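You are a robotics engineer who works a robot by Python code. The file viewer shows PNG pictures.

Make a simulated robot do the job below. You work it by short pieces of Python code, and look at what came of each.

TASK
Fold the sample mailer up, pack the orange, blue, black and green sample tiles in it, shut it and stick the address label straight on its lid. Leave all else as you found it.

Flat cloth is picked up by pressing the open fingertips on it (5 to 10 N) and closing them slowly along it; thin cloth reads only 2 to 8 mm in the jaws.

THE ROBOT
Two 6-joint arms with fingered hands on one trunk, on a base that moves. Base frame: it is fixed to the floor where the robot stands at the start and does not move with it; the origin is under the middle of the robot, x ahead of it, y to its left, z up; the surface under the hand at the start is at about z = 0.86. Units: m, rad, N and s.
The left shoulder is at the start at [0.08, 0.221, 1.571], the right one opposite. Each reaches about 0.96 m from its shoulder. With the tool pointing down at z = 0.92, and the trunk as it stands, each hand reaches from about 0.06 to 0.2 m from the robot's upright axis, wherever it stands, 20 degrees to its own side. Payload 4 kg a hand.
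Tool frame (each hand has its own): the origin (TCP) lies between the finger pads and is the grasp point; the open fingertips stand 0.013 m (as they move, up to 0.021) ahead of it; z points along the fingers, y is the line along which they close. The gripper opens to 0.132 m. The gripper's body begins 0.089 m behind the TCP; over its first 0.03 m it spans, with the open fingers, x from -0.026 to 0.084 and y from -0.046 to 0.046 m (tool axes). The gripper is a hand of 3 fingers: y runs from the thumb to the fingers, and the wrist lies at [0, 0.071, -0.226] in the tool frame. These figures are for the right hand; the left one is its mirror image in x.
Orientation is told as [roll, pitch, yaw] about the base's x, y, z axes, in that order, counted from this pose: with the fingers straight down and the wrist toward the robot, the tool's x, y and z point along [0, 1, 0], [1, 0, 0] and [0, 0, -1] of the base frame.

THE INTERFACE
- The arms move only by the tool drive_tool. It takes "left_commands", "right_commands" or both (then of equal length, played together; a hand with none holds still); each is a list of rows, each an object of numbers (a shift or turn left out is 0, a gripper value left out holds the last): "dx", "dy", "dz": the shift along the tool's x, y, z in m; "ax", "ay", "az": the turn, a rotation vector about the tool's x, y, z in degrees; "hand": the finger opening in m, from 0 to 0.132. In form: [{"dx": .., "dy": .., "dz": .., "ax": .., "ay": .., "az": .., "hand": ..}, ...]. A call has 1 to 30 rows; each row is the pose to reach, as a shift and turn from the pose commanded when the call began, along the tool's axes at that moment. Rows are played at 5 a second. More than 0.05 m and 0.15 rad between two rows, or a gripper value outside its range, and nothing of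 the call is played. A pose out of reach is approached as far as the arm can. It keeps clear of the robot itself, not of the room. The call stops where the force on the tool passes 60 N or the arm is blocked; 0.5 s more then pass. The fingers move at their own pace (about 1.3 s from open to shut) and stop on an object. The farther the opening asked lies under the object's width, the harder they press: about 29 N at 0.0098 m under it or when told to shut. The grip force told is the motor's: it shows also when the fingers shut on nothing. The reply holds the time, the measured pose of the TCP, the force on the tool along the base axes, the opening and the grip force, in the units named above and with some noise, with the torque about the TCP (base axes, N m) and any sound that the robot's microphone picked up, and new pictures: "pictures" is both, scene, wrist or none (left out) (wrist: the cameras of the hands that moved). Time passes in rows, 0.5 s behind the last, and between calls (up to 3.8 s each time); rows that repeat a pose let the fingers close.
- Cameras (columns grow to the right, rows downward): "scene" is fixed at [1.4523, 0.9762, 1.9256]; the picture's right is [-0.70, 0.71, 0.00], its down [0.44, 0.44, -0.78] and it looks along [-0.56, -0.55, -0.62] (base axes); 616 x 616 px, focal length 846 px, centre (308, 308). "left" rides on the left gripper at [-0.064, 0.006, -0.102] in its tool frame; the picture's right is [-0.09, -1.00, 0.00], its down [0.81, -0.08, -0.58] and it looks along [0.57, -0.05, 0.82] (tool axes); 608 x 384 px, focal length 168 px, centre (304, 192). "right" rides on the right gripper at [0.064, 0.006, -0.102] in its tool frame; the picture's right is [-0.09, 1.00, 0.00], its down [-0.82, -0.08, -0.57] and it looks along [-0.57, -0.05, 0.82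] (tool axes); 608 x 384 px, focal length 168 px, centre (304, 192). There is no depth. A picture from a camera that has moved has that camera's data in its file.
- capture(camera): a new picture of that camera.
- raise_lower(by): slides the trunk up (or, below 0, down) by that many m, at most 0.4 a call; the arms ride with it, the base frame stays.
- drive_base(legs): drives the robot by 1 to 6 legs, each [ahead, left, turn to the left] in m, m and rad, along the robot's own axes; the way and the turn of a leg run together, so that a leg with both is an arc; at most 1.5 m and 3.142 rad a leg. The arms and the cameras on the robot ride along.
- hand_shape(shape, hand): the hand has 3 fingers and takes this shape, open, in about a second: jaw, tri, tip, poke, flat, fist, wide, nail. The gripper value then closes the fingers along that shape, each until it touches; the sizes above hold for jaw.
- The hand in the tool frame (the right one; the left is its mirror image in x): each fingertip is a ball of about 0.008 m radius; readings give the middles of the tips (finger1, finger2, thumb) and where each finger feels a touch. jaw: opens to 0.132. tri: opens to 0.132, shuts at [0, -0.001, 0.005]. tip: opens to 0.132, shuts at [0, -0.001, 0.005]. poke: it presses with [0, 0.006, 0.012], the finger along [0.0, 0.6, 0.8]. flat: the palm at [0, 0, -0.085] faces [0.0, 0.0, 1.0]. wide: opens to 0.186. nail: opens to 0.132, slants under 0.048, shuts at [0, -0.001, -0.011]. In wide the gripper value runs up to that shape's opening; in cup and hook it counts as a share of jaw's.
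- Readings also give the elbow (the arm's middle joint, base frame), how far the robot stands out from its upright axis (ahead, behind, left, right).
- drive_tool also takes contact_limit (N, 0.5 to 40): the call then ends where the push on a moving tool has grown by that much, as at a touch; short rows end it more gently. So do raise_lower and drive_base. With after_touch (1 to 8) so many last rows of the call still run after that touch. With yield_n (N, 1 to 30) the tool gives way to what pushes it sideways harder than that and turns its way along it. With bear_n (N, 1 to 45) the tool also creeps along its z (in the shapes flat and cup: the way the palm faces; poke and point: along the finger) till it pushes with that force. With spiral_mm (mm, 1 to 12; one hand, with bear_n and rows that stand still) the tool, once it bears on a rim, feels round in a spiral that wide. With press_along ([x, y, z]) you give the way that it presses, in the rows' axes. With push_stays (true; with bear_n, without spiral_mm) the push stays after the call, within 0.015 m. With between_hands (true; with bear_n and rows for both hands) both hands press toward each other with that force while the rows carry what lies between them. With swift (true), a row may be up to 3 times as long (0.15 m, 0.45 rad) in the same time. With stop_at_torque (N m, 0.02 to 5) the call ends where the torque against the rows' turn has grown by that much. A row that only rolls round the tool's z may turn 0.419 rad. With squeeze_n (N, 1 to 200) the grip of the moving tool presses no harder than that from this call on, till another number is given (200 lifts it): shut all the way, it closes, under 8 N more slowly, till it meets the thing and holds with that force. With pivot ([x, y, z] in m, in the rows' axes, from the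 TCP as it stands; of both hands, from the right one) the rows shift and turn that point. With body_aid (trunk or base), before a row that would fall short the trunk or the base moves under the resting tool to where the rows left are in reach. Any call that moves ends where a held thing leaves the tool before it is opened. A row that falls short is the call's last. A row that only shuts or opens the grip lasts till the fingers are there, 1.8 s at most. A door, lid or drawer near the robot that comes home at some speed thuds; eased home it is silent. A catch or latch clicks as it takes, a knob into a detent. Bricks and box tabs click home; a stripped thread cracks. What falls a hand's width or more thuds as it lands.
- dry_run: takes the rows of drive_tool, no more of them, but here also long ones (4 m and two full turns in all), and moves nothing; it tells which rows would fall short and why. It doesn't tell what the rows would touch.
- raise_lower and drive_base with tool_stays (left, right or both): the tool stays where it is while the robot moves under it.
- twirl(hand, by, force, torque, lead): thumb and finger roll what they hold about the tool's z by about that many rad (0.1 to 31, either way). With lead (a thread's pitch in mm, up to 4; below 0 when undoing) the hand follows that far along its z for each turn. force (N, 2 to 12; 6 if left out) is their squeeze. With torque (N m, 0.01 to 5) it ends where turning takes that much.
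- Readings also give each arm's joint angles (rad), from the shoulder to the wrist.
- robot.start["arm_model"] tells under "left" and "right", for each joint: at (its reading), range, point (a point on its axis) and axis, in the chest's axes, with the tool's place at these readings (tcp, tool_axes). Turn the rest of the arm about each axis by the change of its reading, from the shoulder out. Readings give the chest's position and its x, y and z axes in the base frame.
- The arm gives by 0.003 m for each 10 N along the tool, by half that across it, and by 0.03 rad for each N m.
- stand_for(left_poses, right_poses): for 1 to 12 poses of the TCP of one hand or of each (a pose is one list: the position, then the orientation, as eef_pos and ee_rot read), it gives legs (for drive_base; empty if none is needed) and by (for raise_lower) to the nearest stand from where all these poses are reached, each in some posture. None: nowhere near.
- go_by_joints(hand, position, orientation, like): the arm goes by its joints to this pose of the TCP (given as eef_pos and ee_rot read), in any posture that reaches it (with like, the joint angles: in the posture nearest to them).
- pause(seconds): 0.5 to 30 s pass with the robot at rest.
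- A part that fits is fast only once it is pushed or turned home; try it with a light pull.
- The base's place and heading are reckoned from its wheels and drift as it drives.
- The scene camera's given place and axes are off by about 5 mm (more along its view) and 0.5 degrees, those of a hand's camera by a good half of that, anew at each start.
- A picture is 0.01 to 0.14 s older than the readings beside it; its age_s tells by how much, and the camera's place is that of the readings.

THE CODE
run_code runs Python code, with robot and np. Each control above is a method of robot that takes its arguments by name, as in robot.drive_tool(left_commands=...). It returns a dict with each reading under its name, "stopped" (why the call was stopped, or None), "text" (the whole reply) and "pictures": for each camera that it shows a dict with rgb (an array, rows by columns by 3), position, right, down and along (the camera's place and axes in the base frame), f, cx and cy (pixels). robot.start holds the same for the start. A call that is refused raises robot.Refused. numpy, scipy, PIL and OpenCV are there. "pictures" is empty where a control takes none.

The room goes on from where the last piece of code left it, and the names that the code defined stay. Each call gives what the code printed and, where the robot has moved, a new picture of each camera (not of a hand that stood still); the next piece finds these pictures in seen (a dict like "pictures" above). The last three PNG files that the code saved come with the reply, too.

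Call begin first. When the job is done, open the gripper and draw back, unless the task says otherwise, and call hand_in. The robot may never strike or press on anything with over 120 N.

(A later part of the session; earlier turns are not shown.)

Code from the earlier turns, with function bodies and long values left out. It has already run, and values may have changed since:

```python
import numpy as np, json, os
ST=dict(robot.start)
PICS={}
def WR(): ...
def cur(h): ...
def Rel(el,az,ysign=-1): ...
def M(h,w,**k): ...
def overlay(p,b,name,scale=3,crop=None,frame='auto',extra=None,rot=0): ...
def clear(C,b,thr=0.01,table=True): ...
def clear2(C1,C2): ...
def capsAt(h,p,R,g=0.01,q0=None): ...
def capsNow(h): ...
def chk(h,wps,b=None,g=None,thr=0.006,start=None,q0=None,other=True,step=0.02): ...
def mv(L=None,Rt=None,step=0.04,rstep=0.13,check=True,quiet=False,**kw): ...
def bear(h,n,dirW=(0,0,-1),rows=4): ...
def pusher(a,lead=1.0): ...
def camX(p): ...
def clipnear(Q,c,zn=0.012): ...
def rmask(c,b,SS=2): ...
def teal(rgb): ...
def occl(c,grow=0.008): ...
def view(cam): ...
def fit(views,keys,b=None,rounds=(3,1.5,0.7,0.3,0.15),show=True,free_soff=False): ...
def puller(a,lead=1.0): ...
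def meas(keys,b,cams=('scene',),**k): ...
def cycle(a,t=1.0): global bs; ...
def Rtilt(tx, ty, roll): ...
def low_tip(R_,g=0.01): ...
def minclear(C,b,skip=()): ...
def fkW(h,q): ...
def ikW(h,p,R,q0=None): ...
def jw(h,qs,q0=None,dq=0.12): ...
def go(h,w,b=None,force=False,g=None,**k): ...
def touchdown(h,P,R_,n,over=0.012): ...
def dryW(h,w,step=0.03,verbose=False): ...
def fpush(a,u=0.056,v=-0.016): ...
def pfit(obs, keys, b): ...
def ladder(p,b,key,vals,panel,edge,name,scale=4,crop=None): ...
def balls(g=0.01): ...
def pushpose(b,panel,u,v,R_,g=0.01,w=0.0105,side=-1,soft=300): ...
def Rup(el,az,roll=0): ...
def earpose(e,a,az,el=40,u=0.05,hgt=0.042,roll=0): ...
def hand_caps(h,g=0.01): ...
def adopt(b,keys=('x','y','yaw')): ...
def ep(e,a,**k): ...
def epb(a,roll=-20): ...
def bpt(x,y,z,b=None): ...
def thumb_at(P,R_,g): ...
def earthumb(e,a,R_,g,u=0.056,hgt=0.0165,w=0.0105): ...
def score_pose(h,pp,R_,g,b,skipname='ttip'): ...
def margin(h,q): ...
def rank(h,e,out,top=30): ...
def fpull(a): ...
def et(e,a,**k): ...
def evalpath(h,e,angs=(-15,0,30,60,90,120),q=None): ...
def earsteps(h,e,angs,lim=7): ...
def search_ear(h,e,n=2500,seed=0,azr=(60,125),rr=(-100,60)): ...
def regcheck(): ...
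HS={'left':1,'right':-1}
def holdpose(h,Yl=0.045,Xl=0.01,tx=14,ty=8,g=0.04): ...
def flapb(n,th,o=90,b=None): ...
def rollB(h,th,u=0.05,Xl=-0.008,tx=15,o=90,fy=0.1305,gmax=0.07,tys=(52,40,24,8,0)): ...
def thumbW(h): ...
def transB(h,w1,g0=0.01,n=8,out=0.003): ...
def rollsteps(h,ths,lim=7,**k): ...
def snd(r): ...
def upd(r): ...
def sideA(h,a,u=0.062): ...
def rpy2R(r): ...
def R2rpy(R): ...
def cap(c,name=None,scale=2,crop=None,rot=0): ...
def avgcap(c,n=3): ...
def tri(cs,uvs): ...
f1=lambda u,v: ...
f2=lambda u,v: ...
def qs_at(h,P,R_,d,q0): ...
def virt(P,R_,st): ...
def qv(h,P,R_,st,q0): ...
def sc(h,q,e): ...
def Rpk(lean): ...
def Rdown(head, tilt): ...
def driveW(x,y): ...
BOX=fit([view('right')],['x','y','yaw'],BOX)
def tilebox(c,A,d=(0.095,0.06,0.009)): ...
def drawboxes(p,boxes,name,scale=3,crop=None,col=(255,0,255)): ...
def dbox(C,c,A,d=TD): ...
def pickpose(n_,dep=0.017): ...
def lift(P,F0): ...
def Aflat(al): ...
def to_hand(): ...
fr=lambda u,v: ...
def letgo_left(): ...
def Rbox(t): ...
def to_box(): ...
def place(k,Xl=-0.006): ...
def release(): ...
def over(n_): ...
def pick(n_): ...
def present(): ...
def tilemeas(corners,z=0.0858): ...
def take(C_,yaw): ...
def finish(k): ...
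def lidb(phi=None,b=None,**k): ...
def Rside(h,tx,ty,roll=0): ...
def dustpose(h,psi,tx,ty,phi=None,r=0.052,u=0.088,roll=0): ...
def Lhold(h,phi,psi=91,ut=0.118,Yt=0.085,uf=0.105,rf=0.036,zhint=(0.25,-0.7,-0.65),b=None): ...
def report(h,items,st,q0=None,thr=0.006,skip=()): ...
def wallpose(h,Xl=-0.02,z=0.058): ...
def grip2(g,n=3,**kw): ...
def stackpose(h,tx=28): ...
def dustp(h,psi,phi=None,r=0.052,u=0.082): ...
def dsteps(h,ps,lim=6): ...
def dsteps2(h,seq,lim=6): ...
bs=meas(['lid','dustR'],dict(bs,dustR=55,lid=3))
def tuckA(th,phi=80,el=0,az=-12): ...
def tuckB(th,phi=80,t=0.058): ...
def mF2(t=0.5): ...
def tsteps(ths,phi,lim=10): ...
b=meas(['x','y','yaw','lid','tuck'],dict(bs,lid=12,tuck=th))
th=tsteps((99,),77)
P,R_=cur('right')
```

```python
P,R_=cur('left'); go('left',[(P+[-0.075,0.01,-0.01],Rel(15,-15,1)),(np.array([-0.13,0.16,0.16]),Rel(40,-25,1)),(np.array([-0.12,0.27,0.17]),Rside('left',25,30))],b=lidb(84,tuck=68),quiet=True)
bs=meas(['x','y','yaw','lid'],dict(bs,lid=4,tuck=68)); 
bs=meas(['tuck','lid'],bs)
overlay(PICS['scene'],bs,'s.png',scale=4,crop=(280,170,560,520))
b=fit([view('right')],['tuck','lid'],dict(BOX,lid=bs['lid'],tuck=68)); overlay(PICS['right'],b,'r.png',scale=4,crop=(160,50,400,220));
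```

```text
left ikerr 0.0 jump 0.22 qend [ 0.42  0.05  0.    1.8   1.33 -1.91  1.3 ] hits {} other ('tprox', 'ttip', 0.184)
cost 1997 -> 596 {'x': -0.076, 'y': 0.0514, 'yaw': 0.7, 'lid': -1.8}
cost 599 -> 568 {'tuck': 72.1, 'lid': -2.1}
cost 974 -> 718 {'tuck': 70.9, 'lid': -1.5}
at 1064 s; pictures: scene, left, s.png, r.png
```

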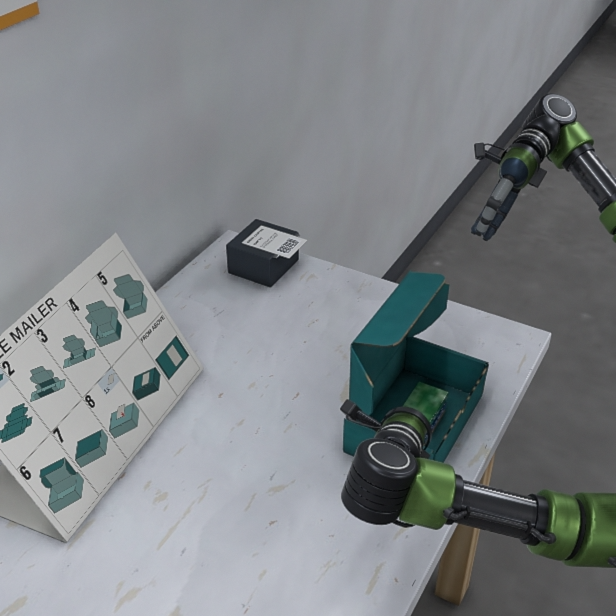

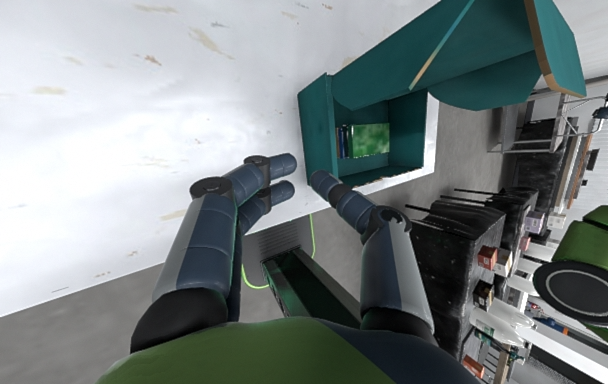

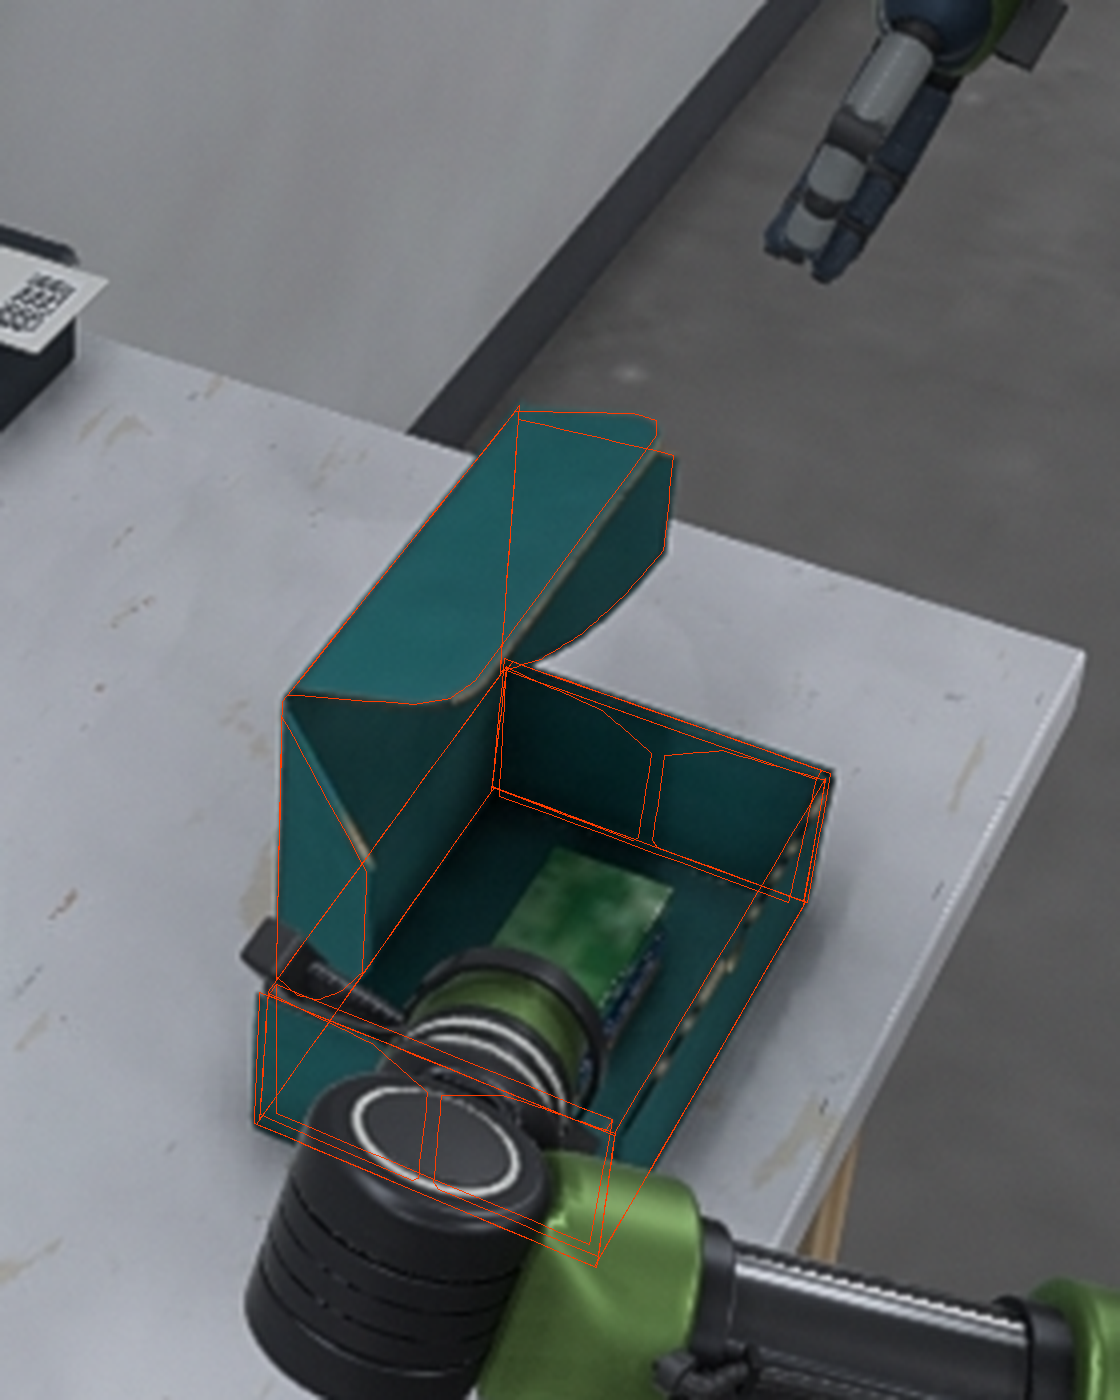

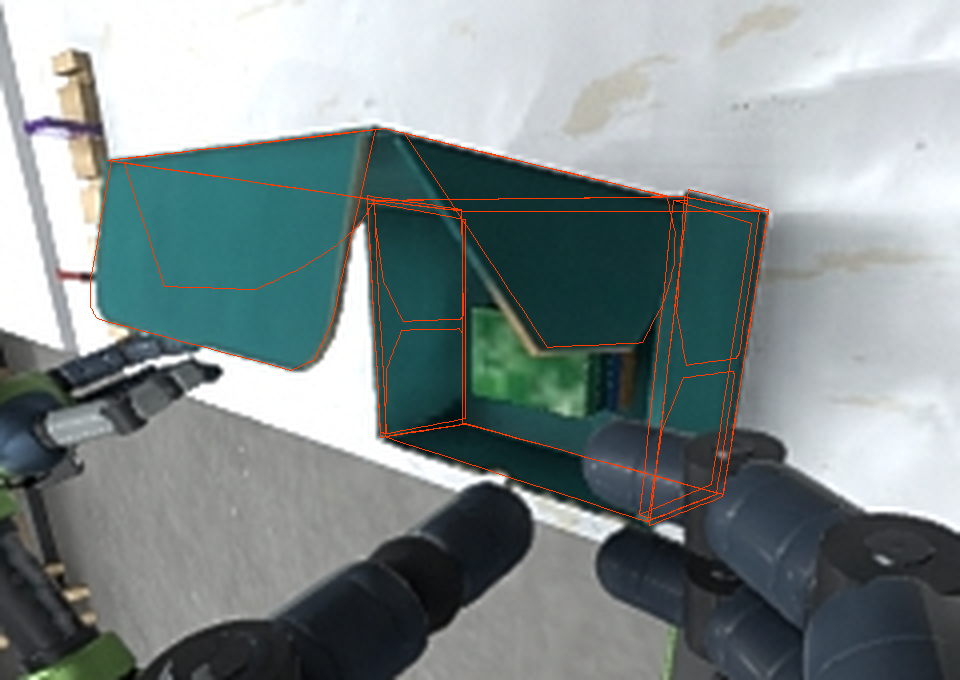

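```python
BOX.update(x=-0.0884+(bs['x']+0.083),y=0.055,yaw=0.95,lid=-1.8,tuck=71); print({k:round(float(BOX[k]),4) for k in ('x','y','yaw','back','lid')})
def LH(h,phi,psi,**k): return Lhold(h,phi,psi,**k)
for h in ('left','right'):
    q=None
    for phi,psi in ((91,48),(90,70),(88,93),(70,93),(50,93),(35,93),(27,93)):
        w,b=LH(h,phi,psi); C,q,e=capsAt(h,*w,q); print(h,phi,psi,w[0].round(3),'g',round(w[2],4),round(e,3),q.round(2),clear(C,b,0.007))
Cl=capsAt('left',*LH('left',60,93)[0])[0]; Cr=capsAt('right',*LH('right',60,93)[0])[0]; print(clear2(Cl,Cr))
```

```text
{'x': -0.0814, 'y': 0.055, 'yaw': 0.95, 'back': 91.1, 'lid': -1.8}
left 91 48 [-0.008  0.174  0.194] g 0.0516 0.0 [-0.01  0.38  0.    1.62  0.81 -1.59  2.13] {'lid': ('tmid', -0.0), 'tuck': ('tmid', 0.0), 'dustL': ('ftip', 0.001)}
left 90 70 [-0.017  0.17   0.194] g 0.0503 0.0 [ 0.02  0.39  0.    1.57  0.85 -1.55  2.39] {'lid': ('ttip', 0.001), 'tuck': ('tmid', 0.007), 'dustL': ('ftip', 0.001)}
left 88 93 [-0.026  0.163  0.193] g 0.0458 0.0 [ 0.06  0.34  0.    1.59  0.91 -1.43  2.61] {'lid': ('ttip', 0.001), 'dustL': ('ftip', 0.001)}
left 70 93 [-0.06   0.162  0.182] g 0.0454 0.0 [ 0.11  0.15  0.    1.74  1.1  -1.33  2.36] {'lid': ('ttip', 0.001), 'dustL': ('ftip', 0.0)}
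left 50 93 [-0.091  0.161  0.158] g 0.0446 0.0 [ 0.18  0.    0.    1.74  1.37 -1.31  1.96] {'lid': ('ttip', 0.001), 'dustL': ('ftip', 0.0)}
left 35 93 [-0.109  0.161  0.134] g 0.0439 0.0 [ 0.22 -0.03  0.    1.63  1.56 -1.42  1.64] {'lid': ('ttip', 0.001), 'dustL': ('ftip', 0.0)}
left 27 93 [-0.115  0.16   0.119] g 0.0435 0.0 [ 0.24 -0.02  0.    1.54  1.62 -1.5   1.48] {'lid': ('ttip', 0.001), 'dustL': ('ftip', 0.0), 'oL': ('ftip', 0.004), 'sL': ('ftip', 0.003), 'iL': ('ftip', 0.004)}
right 91 48 [-0.004 -0.062  0.194] g 0.0516 0.0 [ 0.02  0.38  0.    1.62  0.82 -1.61  2.11] {'lid': ('tmid', -0.0), 'tuck': ('tmid', 0.0), 'dustR': ('ftip', 0.001)}
right 90 70 [-0.013 -0.058  0.194] g 0.0503 0.0 [ 0.04  0.39  0.    1.57  0.85 -1.57  2.38] {'lid': ('ttip', 0.001), 'tuck': ('tmid', 0.007), 'dustR': ('ftip', 0.001)}
right 88 93 [-0.022 -0.051  0.193] g 0.0458 0.0 [ 0.09  0.34  0.    1.59  0.92 -1.45  2.6 ] {'lid': ('ttip', 0.001), 'dustR': ('ftip', 0.001)}
right 70 93 [-0.056 -0.051  0.182] g 0.0454 0.0 [ 0.14  0.15  0.    1.74  1.11 -1.35  2.35] {'lid': ('ttip', 0.001), 'dustR': ('ftip', 0.0)}
right 50 93 [-0.088 -0.052  0.158] g 0.0446 0.0 [ 0.21  0.01  0.    1.74  1.38 -1.35  1.96] {'lid': ('ttip', 0.001), 'dustR': ('ftip', 0.0)}
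right 35 93 [-0.105 -0.052  0.134] g 0.0439 0.0 [ 0.26 -0.03  0.    1.63  1.55 -1.45  1.64] {'lid': ('ttip', 0.001), 'dustR': ('ftip', 0.0)}
right 27 93 [-0.112 -0.052  0.119] g 0.0435 0.0 [ 0.28 -0.01  0.    1.54  1.61 -1.54  1.49] {'lid': ('ttip', 0.001), 'dustR': ('ftip', 0.0), 'oR': ('ftip', 0.004), 'sR': ('ftip', 0.003), 'iR': ('ftip', 0.004)}
('ttip', 'ttip', 0.153)
at 1064 s; pictures: none, as the robot has not moved
```

```python
GH=0.046
def LH(h,phi,psi,**k):
    lo,hi=0.07,0.104
    for i in range(14):
        m=(lo+hi)/2; w,b=Lhold(h,phi,psi,Yt=m,**k)
        if w[2]>GH: lo=m
        else: hi=m
    return (w[0],w[1],GH),b
pre={}
for h in ('left','right'):
    w,b=LH(h,92.5,48); s_=HS[h]
    pre[h]=[(w[0]+[0.0,s_*0.085,0.035],Rside(h,10,35),GH),(w[0]+[0.012,s_*0.035,0.03],w[1],GH),(w[0]+[0.008,s_*0.006,0.004],w[1],GH)]
    chk(h,pre[h])
mv(L=pre['left'][:1],Rt=pre['right'][:1],step=0.03,quiet=True)
mv(L=pre['left'][1:],Rt=pre['right'][1:],step=0.015,quiet=True)
def Lsteps(seq,lim=7):
    for phi,psi in seq:
        r=mv(L=[LH('left',phi,psi)[0]],Rt=[LH('right',phi,psi)[0]],step=0.004,rstep=0.05,quiet=True); F=mF2(); print(phi,psi,F[0],[t is not None for t in F[1] or []],[t is not None for t in F[2] or []],ST['left_finger_gap'],ST['right_finger_gap'])
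        if max(np.linalg.norm(F[0][0]),np.linalg.norm(F[0][1]))>lim or r['stopped']: print('halt'); break
    return phi,psi
phi,psi=Lsteps(((91,52),(90,66),(89,80),(88,94)))
b=lidb(phi,dustL=psi,dustR=psi)
overlay(cap('left'),b,'l.png',scale=2); overlay(cap('right'),b,'r.png',scale=2); overlay(cap('scene'),lidb(phi,bs,dustL=psi,dustR=psi),'s.png',scale=4,crop=(280,170,560,520));
```

```text
left ikerr 0.0 jump 0.09 qend [ 0.01  0.42  0.    1.56  0.83 -1.59  2.15] hits {} other ('tprox', 'ttip', 0.296)
right ikerr 0.0 jump 0.09 qend [ 0.04  0.42  0.    1.57  0.83 -1.61  2.14] hits {} other ('tprox', 'tprox', 0.306)
91 52 [array([-0.31, -0.28, -0.02]), array([ 0.25, -0.34,  0.13])] [] [] 0.0461 0.0458
90 66 [array([ 0.24,  0.47, -0.32]), array([-0.12, -0.6 , -0.26])] [False, True, False] [False, True, False] 0.0462 0.0456
89 80 [array([ 0.82,  1.23, -0.17]), array([ 0.7 , -1.04, -0.21])] [False, True, False] [False, True, False] 0.0456 0.0456
88 94 [array([ 0.56,  1.78, -0.7 ]), array([ 0.64, -2.19, -0.71])] [False, True, False] [False, True, False] 0.0464 0.0456
at 1077 s; pictures: scene, right, left, l.png, r.png, s.png
```

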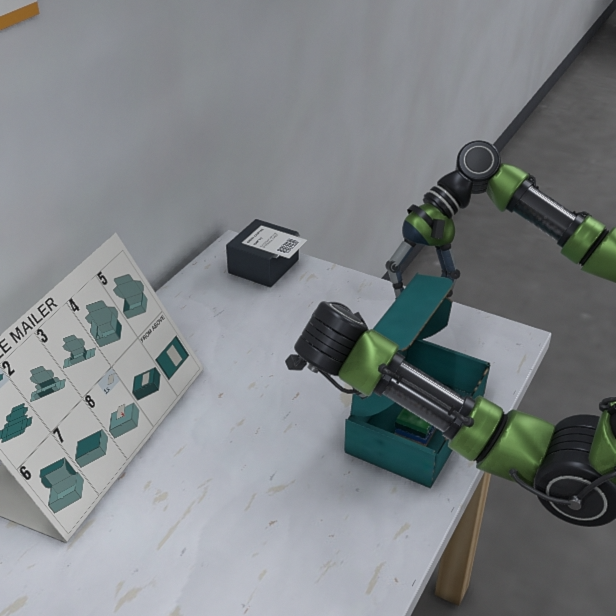

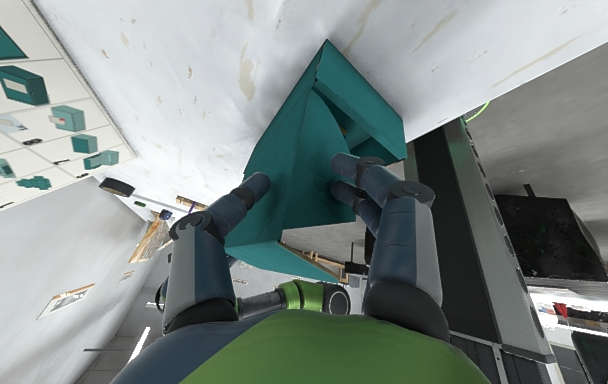

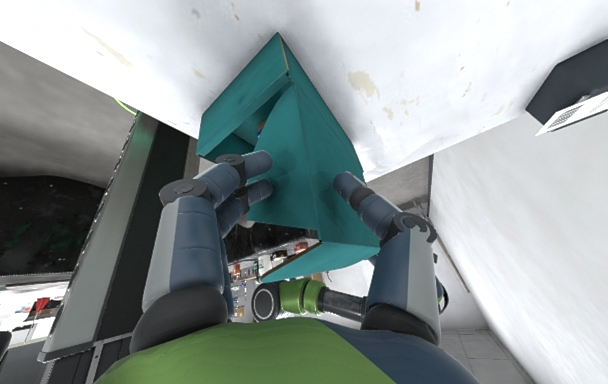

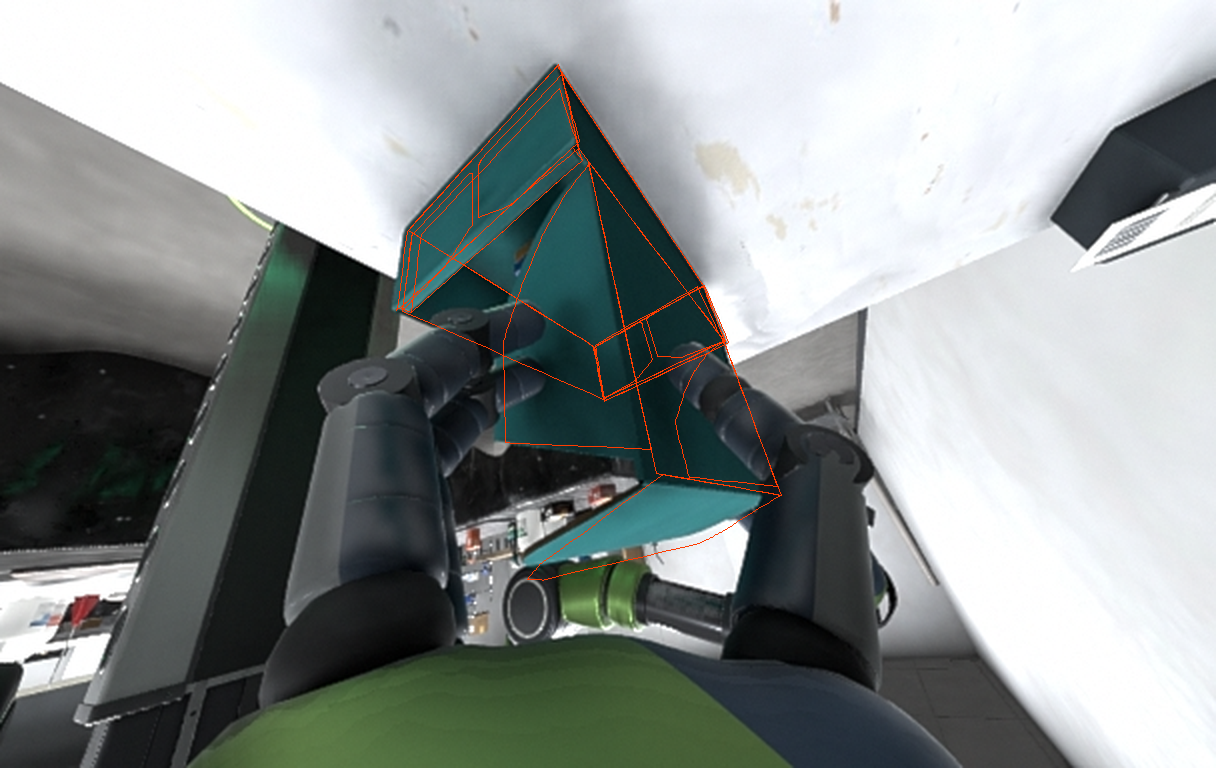

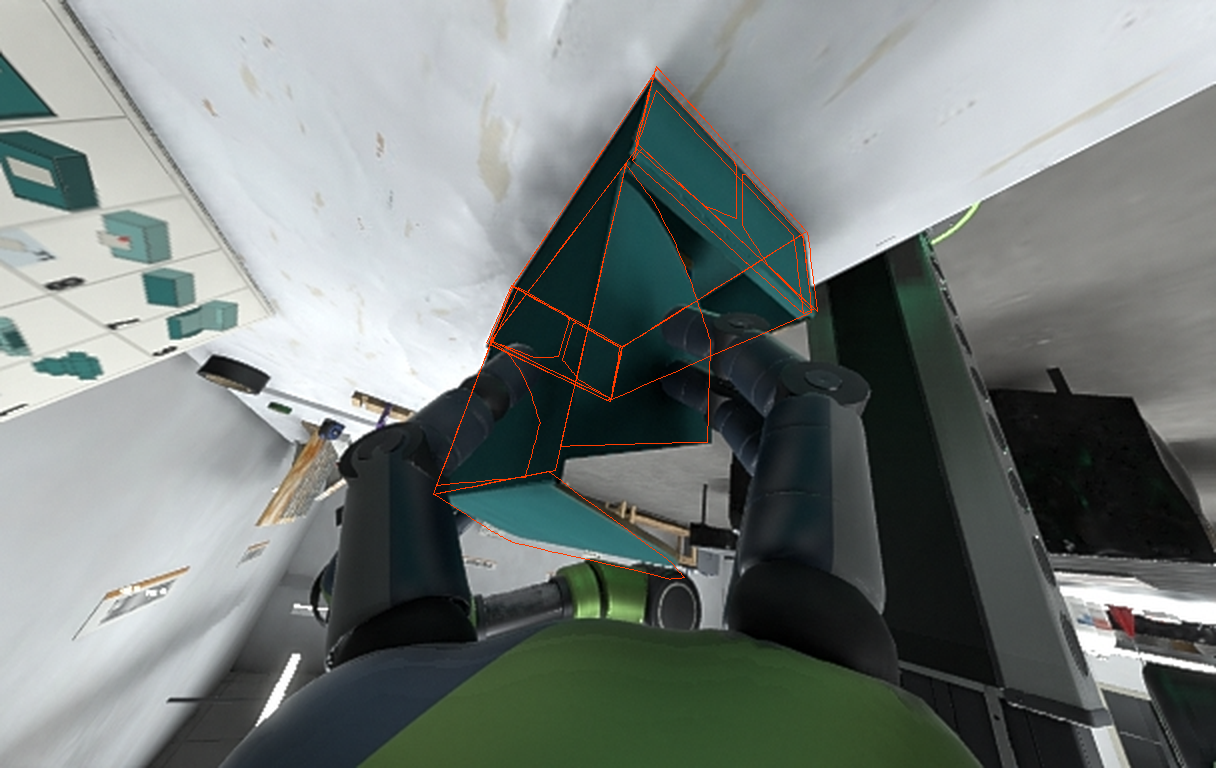

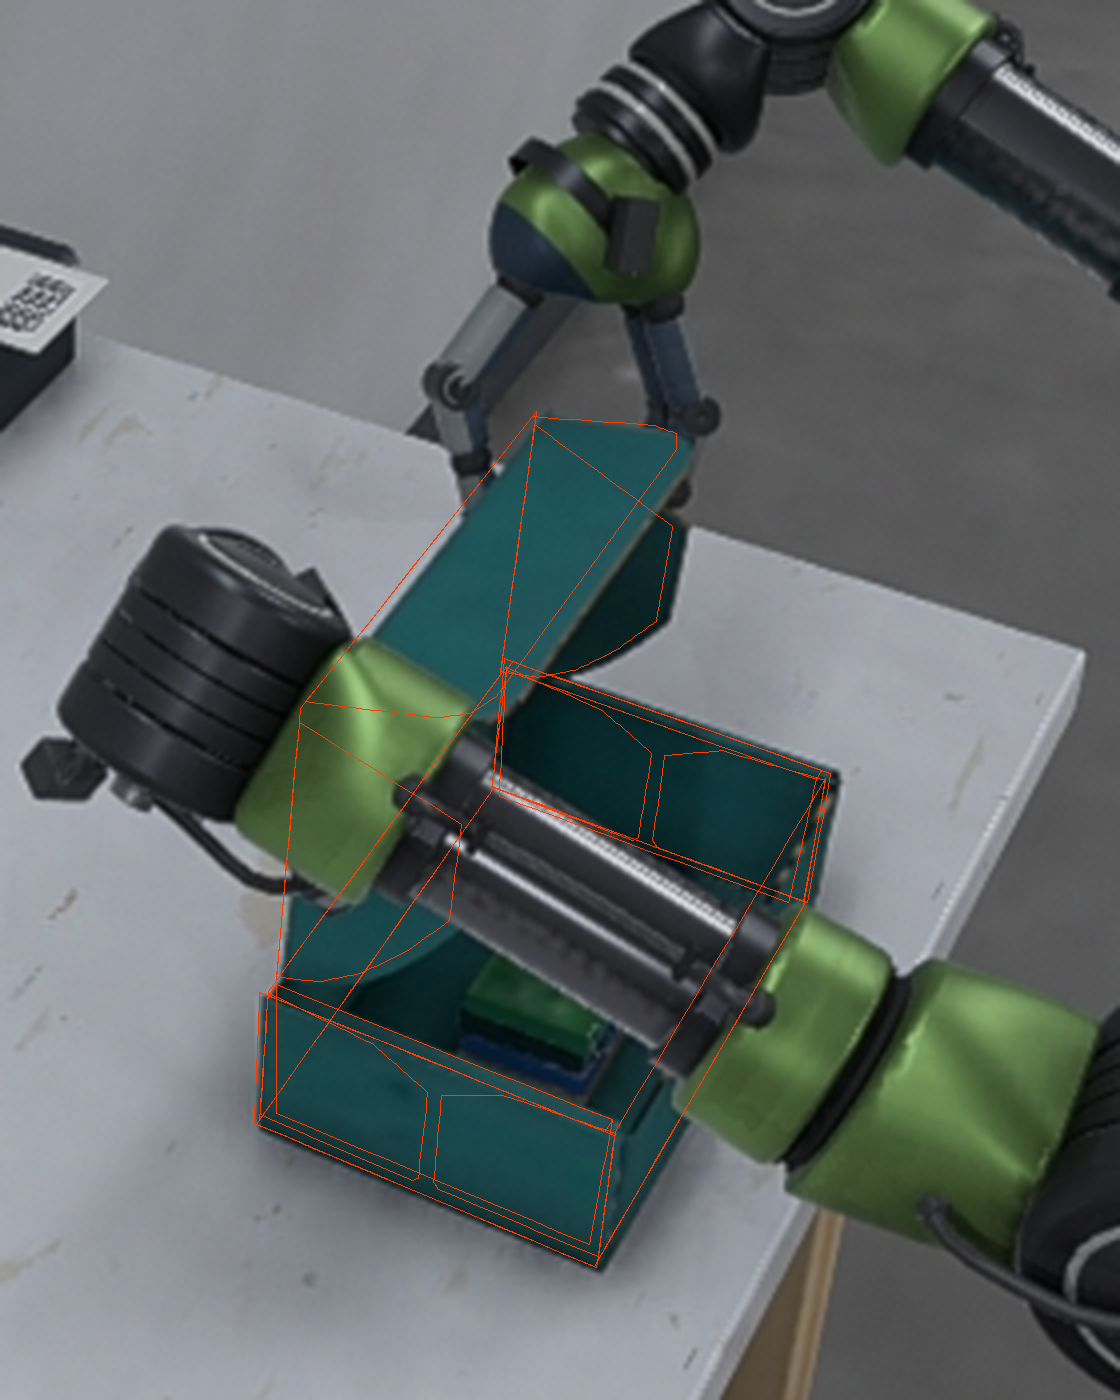

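```python
b=meas(['x','y','yaw','lid'],lidb(86,bs,dustL=93,dustR=93,tuck=72))
dx=b['x']-bs['x']; print('dx',dx,b['y']-bs['y']); BOX['x']+=float(np.clip(dx,-0.003,0)); bs['x']+=float(np.clip(dx,-0.003,0))
phi,psi=Lsteps(((82,94),(75,94),(68,94),(62,94),(56,94)))
b=lidb(phi,dustL=psi,dustR=psi)
overlay(cap('left'),None,'l.png',scale=4,crop=(150,0,450,260)); overlay(cap('right'),None,'r.png',scale=4,crop=(160,0,460,260)); overlay(cap('scene'),lidb(phi,bs,dustL=psi,dustR=psi),'s.png',scale=4,crop=(280,170,560,520));
```

```text
cost 214 -> 121 {'x': -0.0782, 'y': 0.052, 'yaw': 1.3, 'lid': 2.0}
dx -0.0021999999999999936 0.0005999999999999964
82 94 [array([0.49, 1.02, 0.12]), array([-0.07, -1.12,  0.85])] [False, True, False] [False, True, False] 0.0466 0.0459
75 94 [array([0.72, 1.72, 0.54]), array([ 0.1 , -1.06,  0.52])] [False, True, True] [False, True, True] 0.0464 0.0469
68 94 [array([0.62, 0.88, 0.84]), array([ 0.49, -1.54,  0.69])] [False, True, True] [False, True, True] 0.0467 0.0439
62 94 [array([0.54, 0.33, 0.26]), array([ 0.83, -1.23,  0.56])] [False, True, True] [False, True, True] 0.0466 0.0466
56 94 [array([1.42, 1.2 , 1.64]), array([ 0.61, -1.13,  1.12])] [False, True, True] [False, True, True] 0.0461 0.0443
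at 1086 s; pictures: scene, right, left, l.png, r.png, s.png
```

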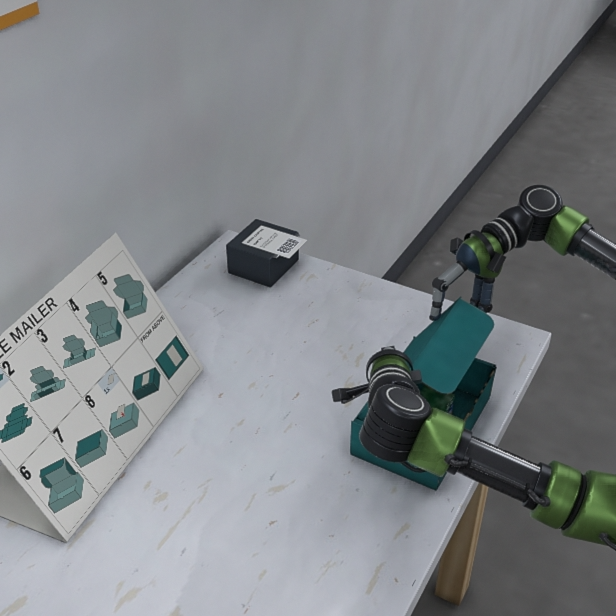

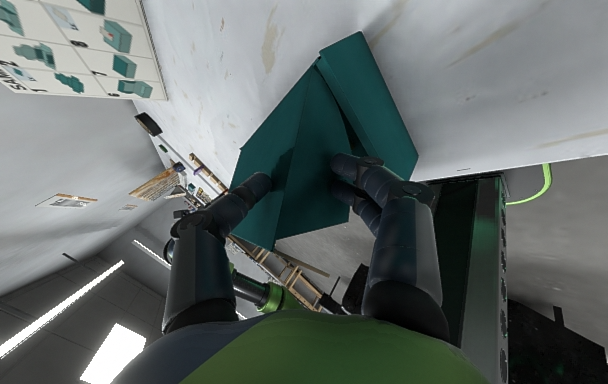

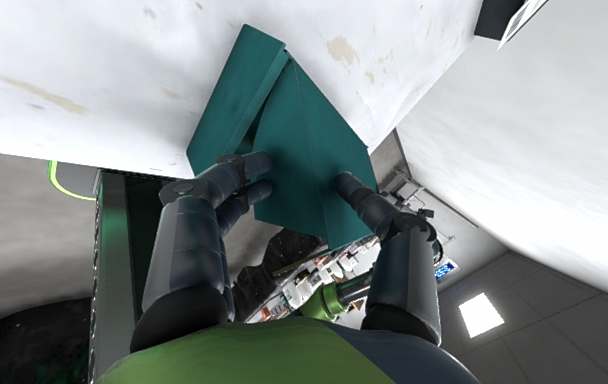

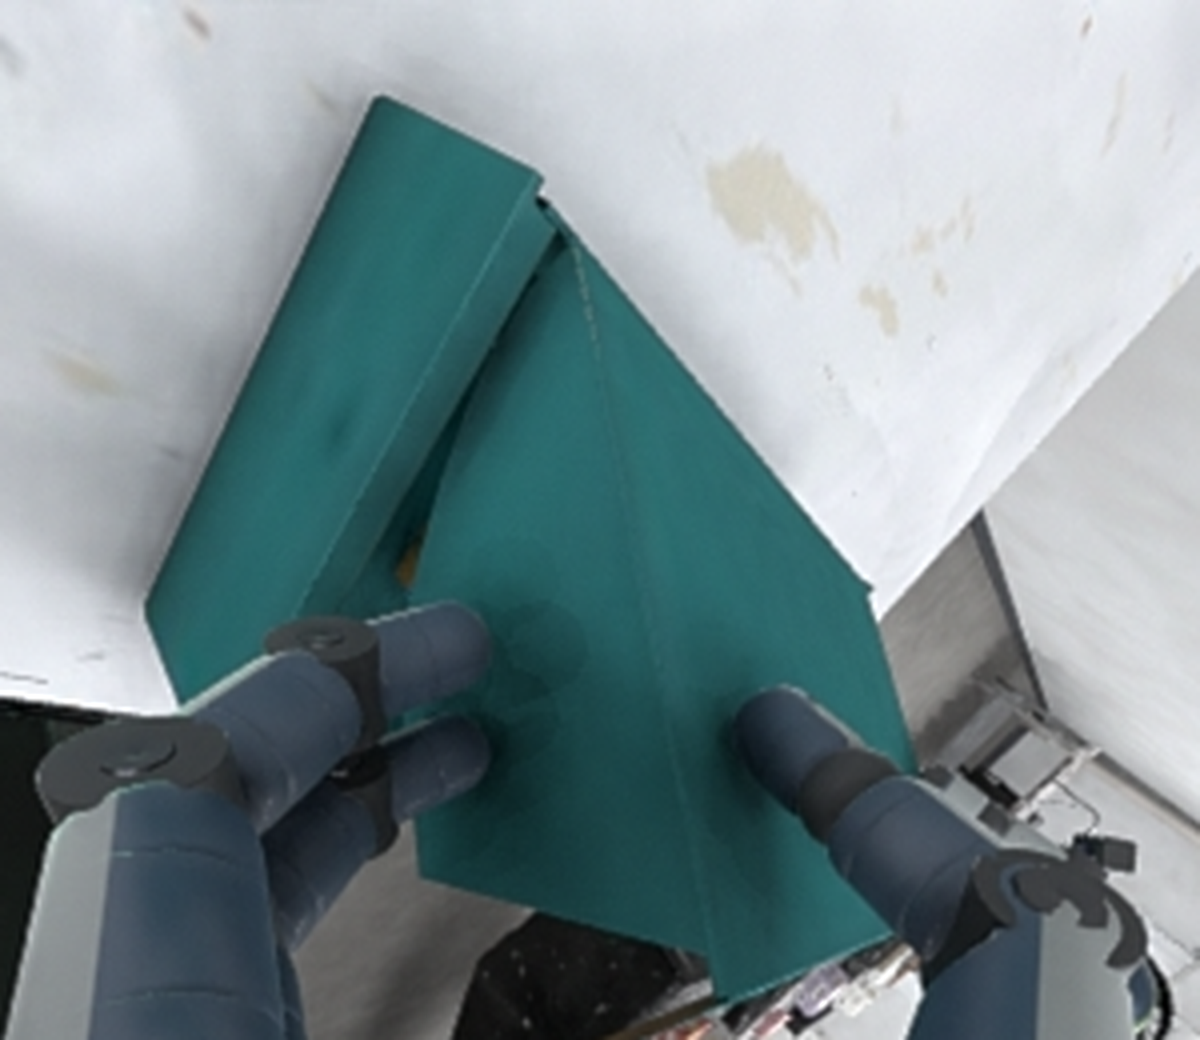

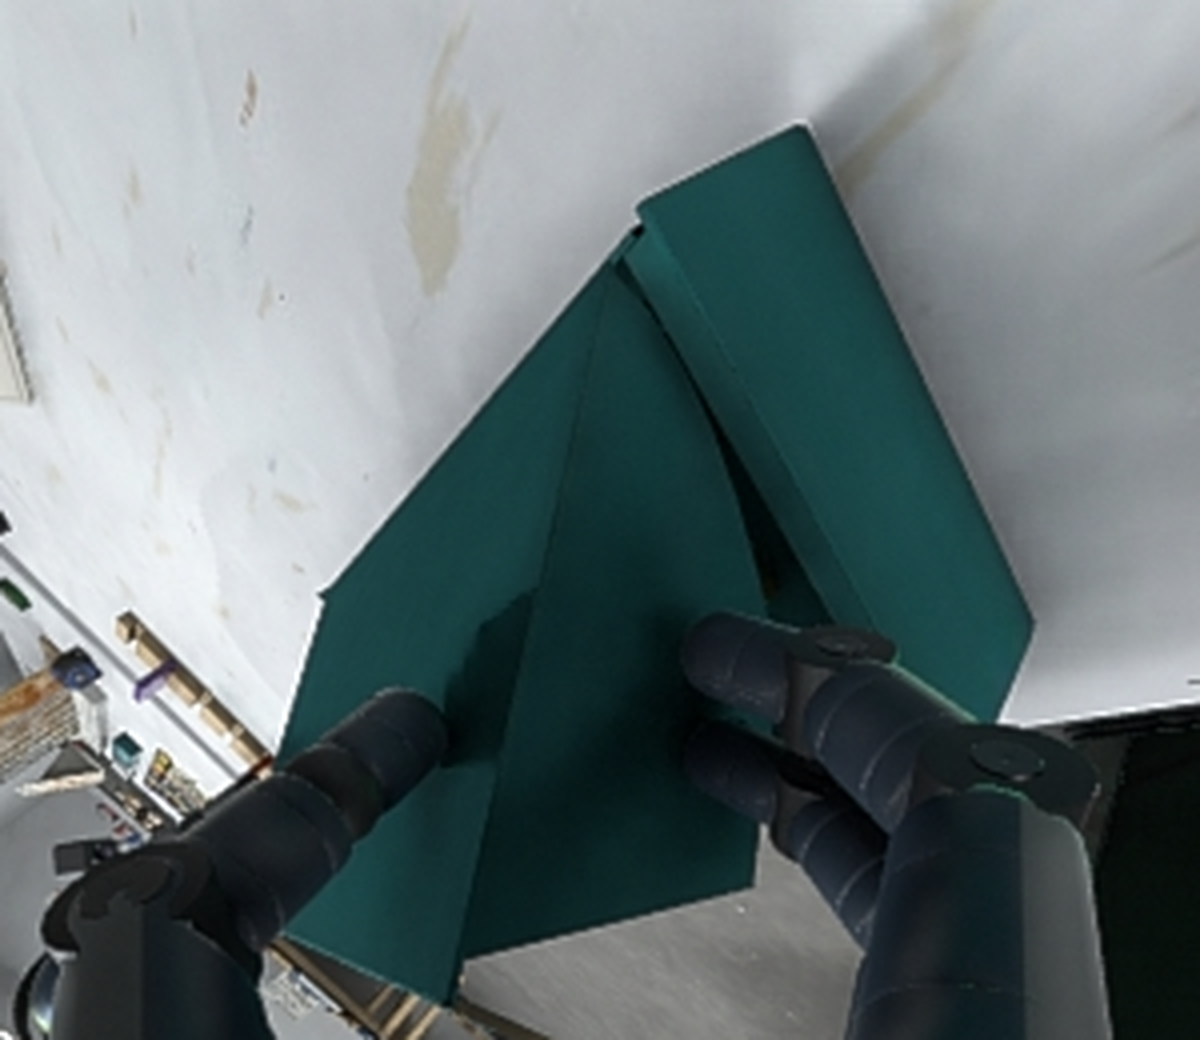

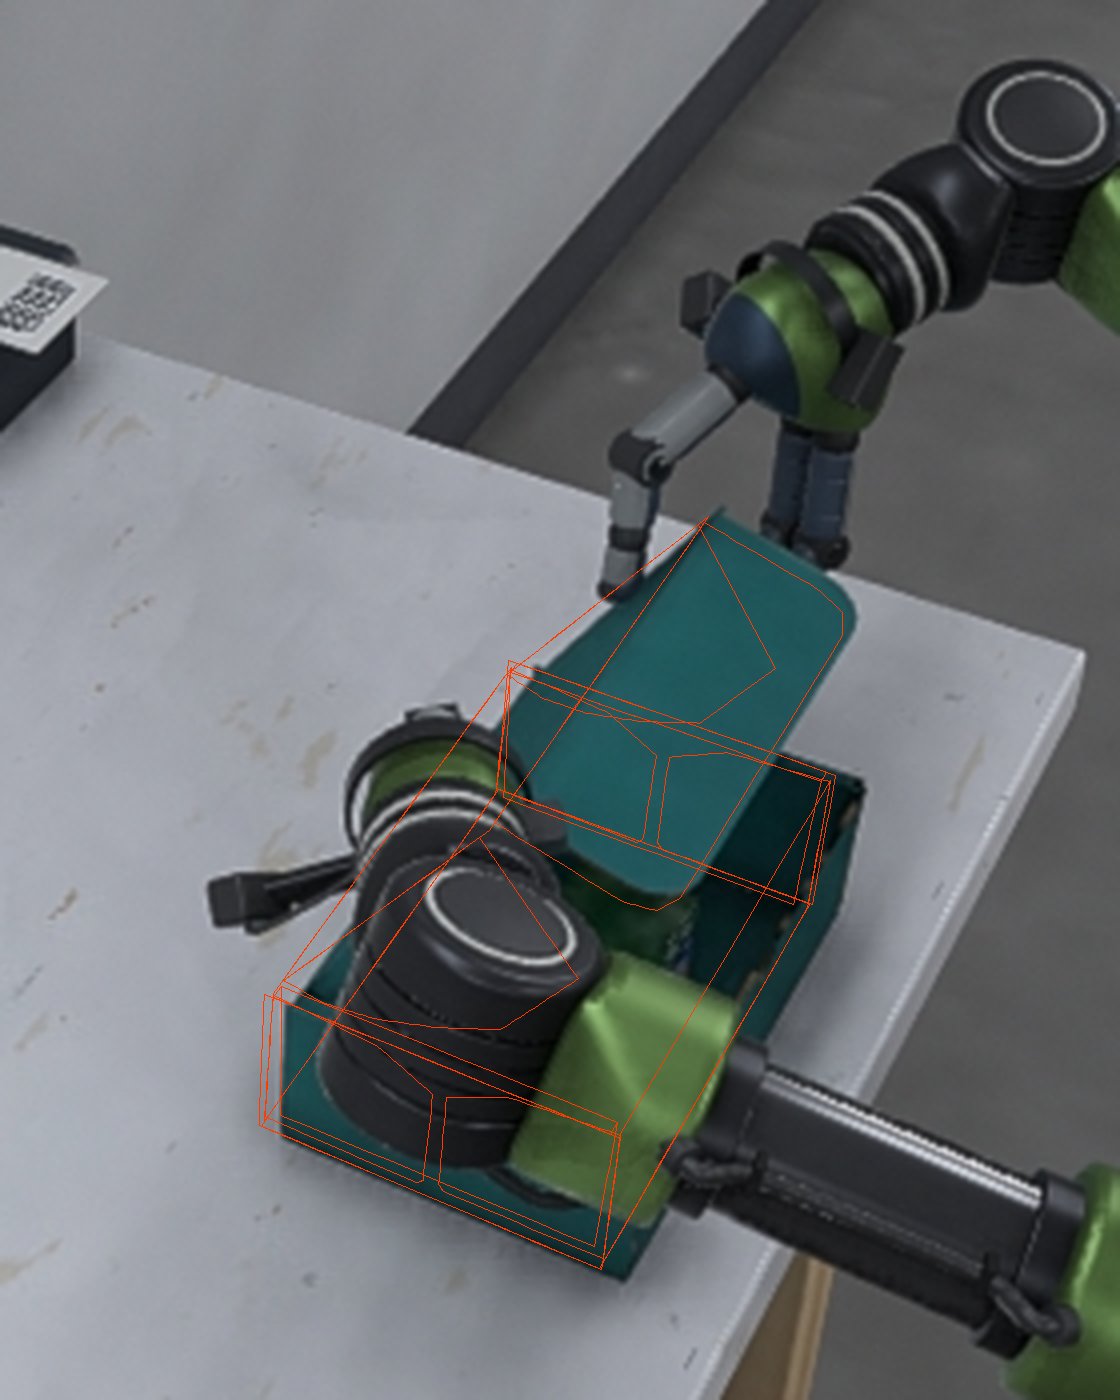

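```python
def refit(phi,psi=93,keys=('x','y','yaw','lid'),tuck=72):
    b=meas(list(keys)+[{'x':1,'lid':0.25}],lidb(phi,bs,dustL=psi,dustR=psi,tuck=tuck))
    for k in ('x','y','yaw'): BOX[k]+=b[k]-bs[k]; bs[k]=b[k]
    print('BOX',{k:round(float(BOX[k]),4) for k in ('x','y','yaw')},'phi',round(180-b['back']-b['lid'],1)); return b
bs['x']-=0.008; BOX['x']-=0.008
b=refit(61); overlay(PICS['scene'],b,'s0.png',scale=4,crop=(280,170,560,520))
print([ (LH(h,60,94)[0][0]-cur(h)[0]).round(4) for h in ('left','right')])
```

```text
cost 375 -> 64 {'x': -0.0862, 'y': 0.0486, 'yaw': -0.9, 'lid': 30.3}
BOX {'x': -0.0916, 'y': 0.0522, 'yaw': -0.7} phi 58.6
[array([ 0.0012, -0.0027,  0.005 ]), array([-0.0048, -0.0031,  0.005 ])]
at 1086 s; pictures: s0.png
```

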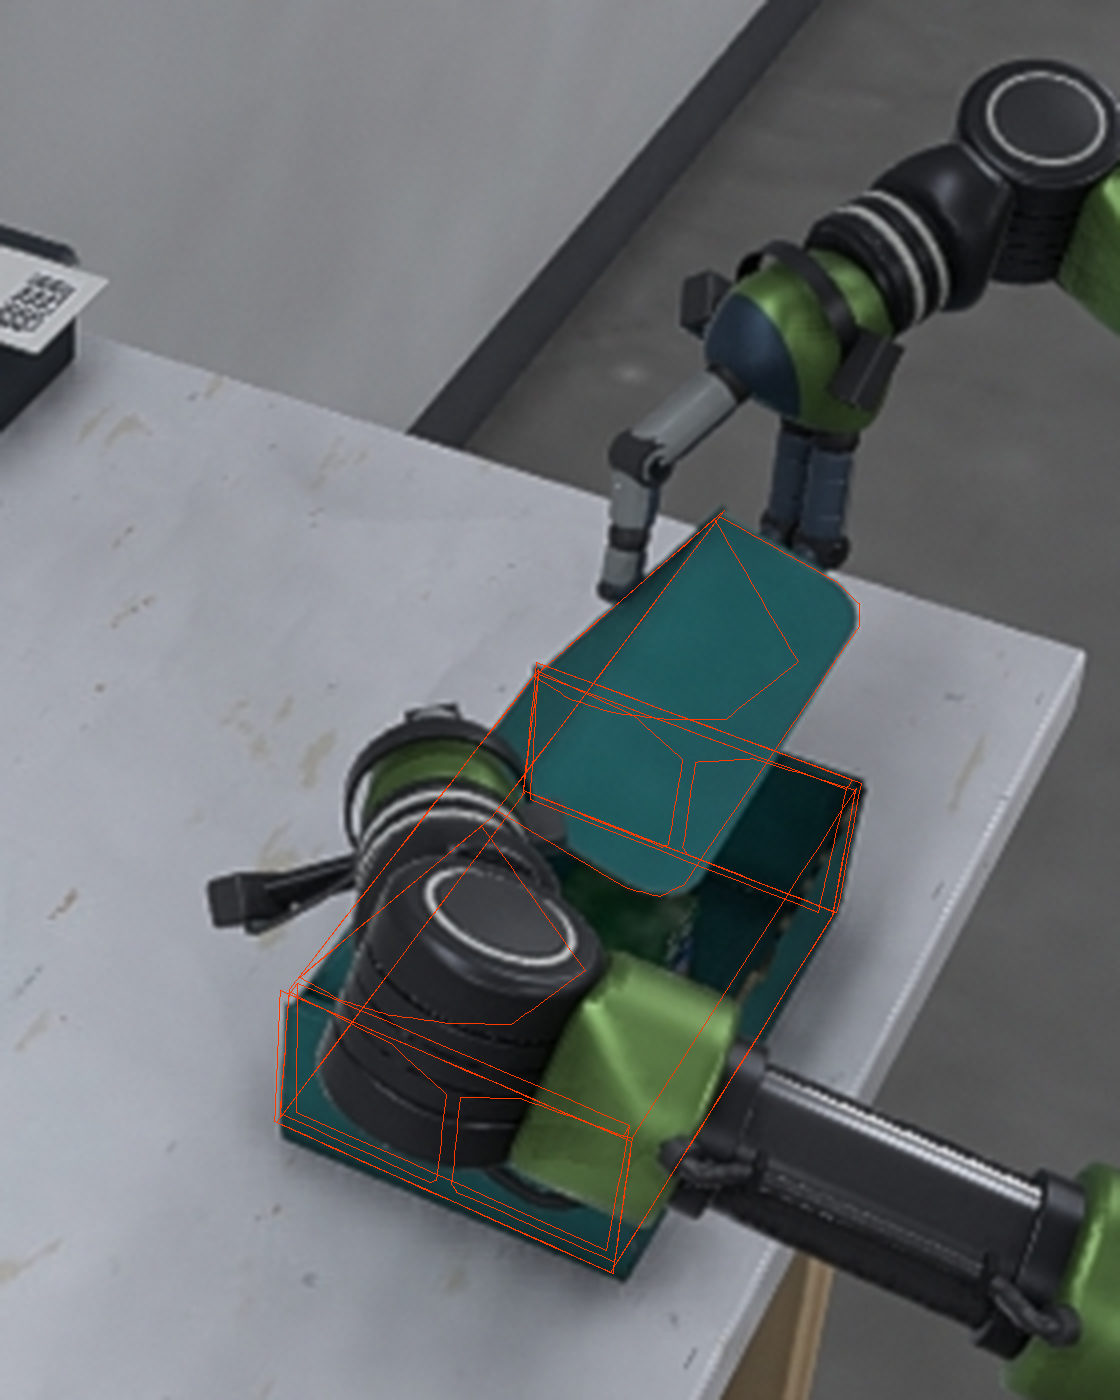

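```python
bs.update(x=-0.0887,y=0.0514,yaw=0.7); BOX.update(x=-0.094,y=0.055,yaw=0.95)
b=meas(['lid'],lidb(60,bs,dustL=93,dustR=93,tuck=72)); print(180-b['back']-b['lid'])
print([ (LH(h,60,94)[0][0]-cur(h)[0]).round(4) for h in ('left','right')])
phi,psi=Lsteps(((56,94),(51,94),(46,94)))
b=lidb(phi,dustL=psi,dustR=psi)
overlay(cap('left'),None,'l.png',scale=4,crop=(150,0,450,260)); overlay(cap('right'),None,'r.png',scale=4,crop=(160,0,460,260)); overlay(cap('scene'),lidb(phi,bs,dustL=psi,dustR=psi),'s.png',scale=4,crop=(280,170,560,520));
```

```text
cost 133 -> 74 {'lid': 30.0}
58.900000000000006
[array([-0.0042,  0.0003,  0.005 ]), array([-0.0042, -0.0001,  0.005 ])]
56 94 [array([1.24, 0.7 , 0.97]), array([ 0.19, -1.22,  0.07])] [False, True, True] [False, True, True] 0.0472 0.0467
51 94 [array([0.71, 0.25, 1.51]), array([ 0.68, -0.85,  0.62])] [False, True, True] [False, True, True] 0.0458 0.0464
46 94 [array([0.92, 1.  , 0.8 ]), array([ 0.52, -1.32,  0.95])] [False, True, True] [False, True, True] 0.046 0.0452
at 1091 s; pictures: scene, right, left, l.png, r.png, s.png
```

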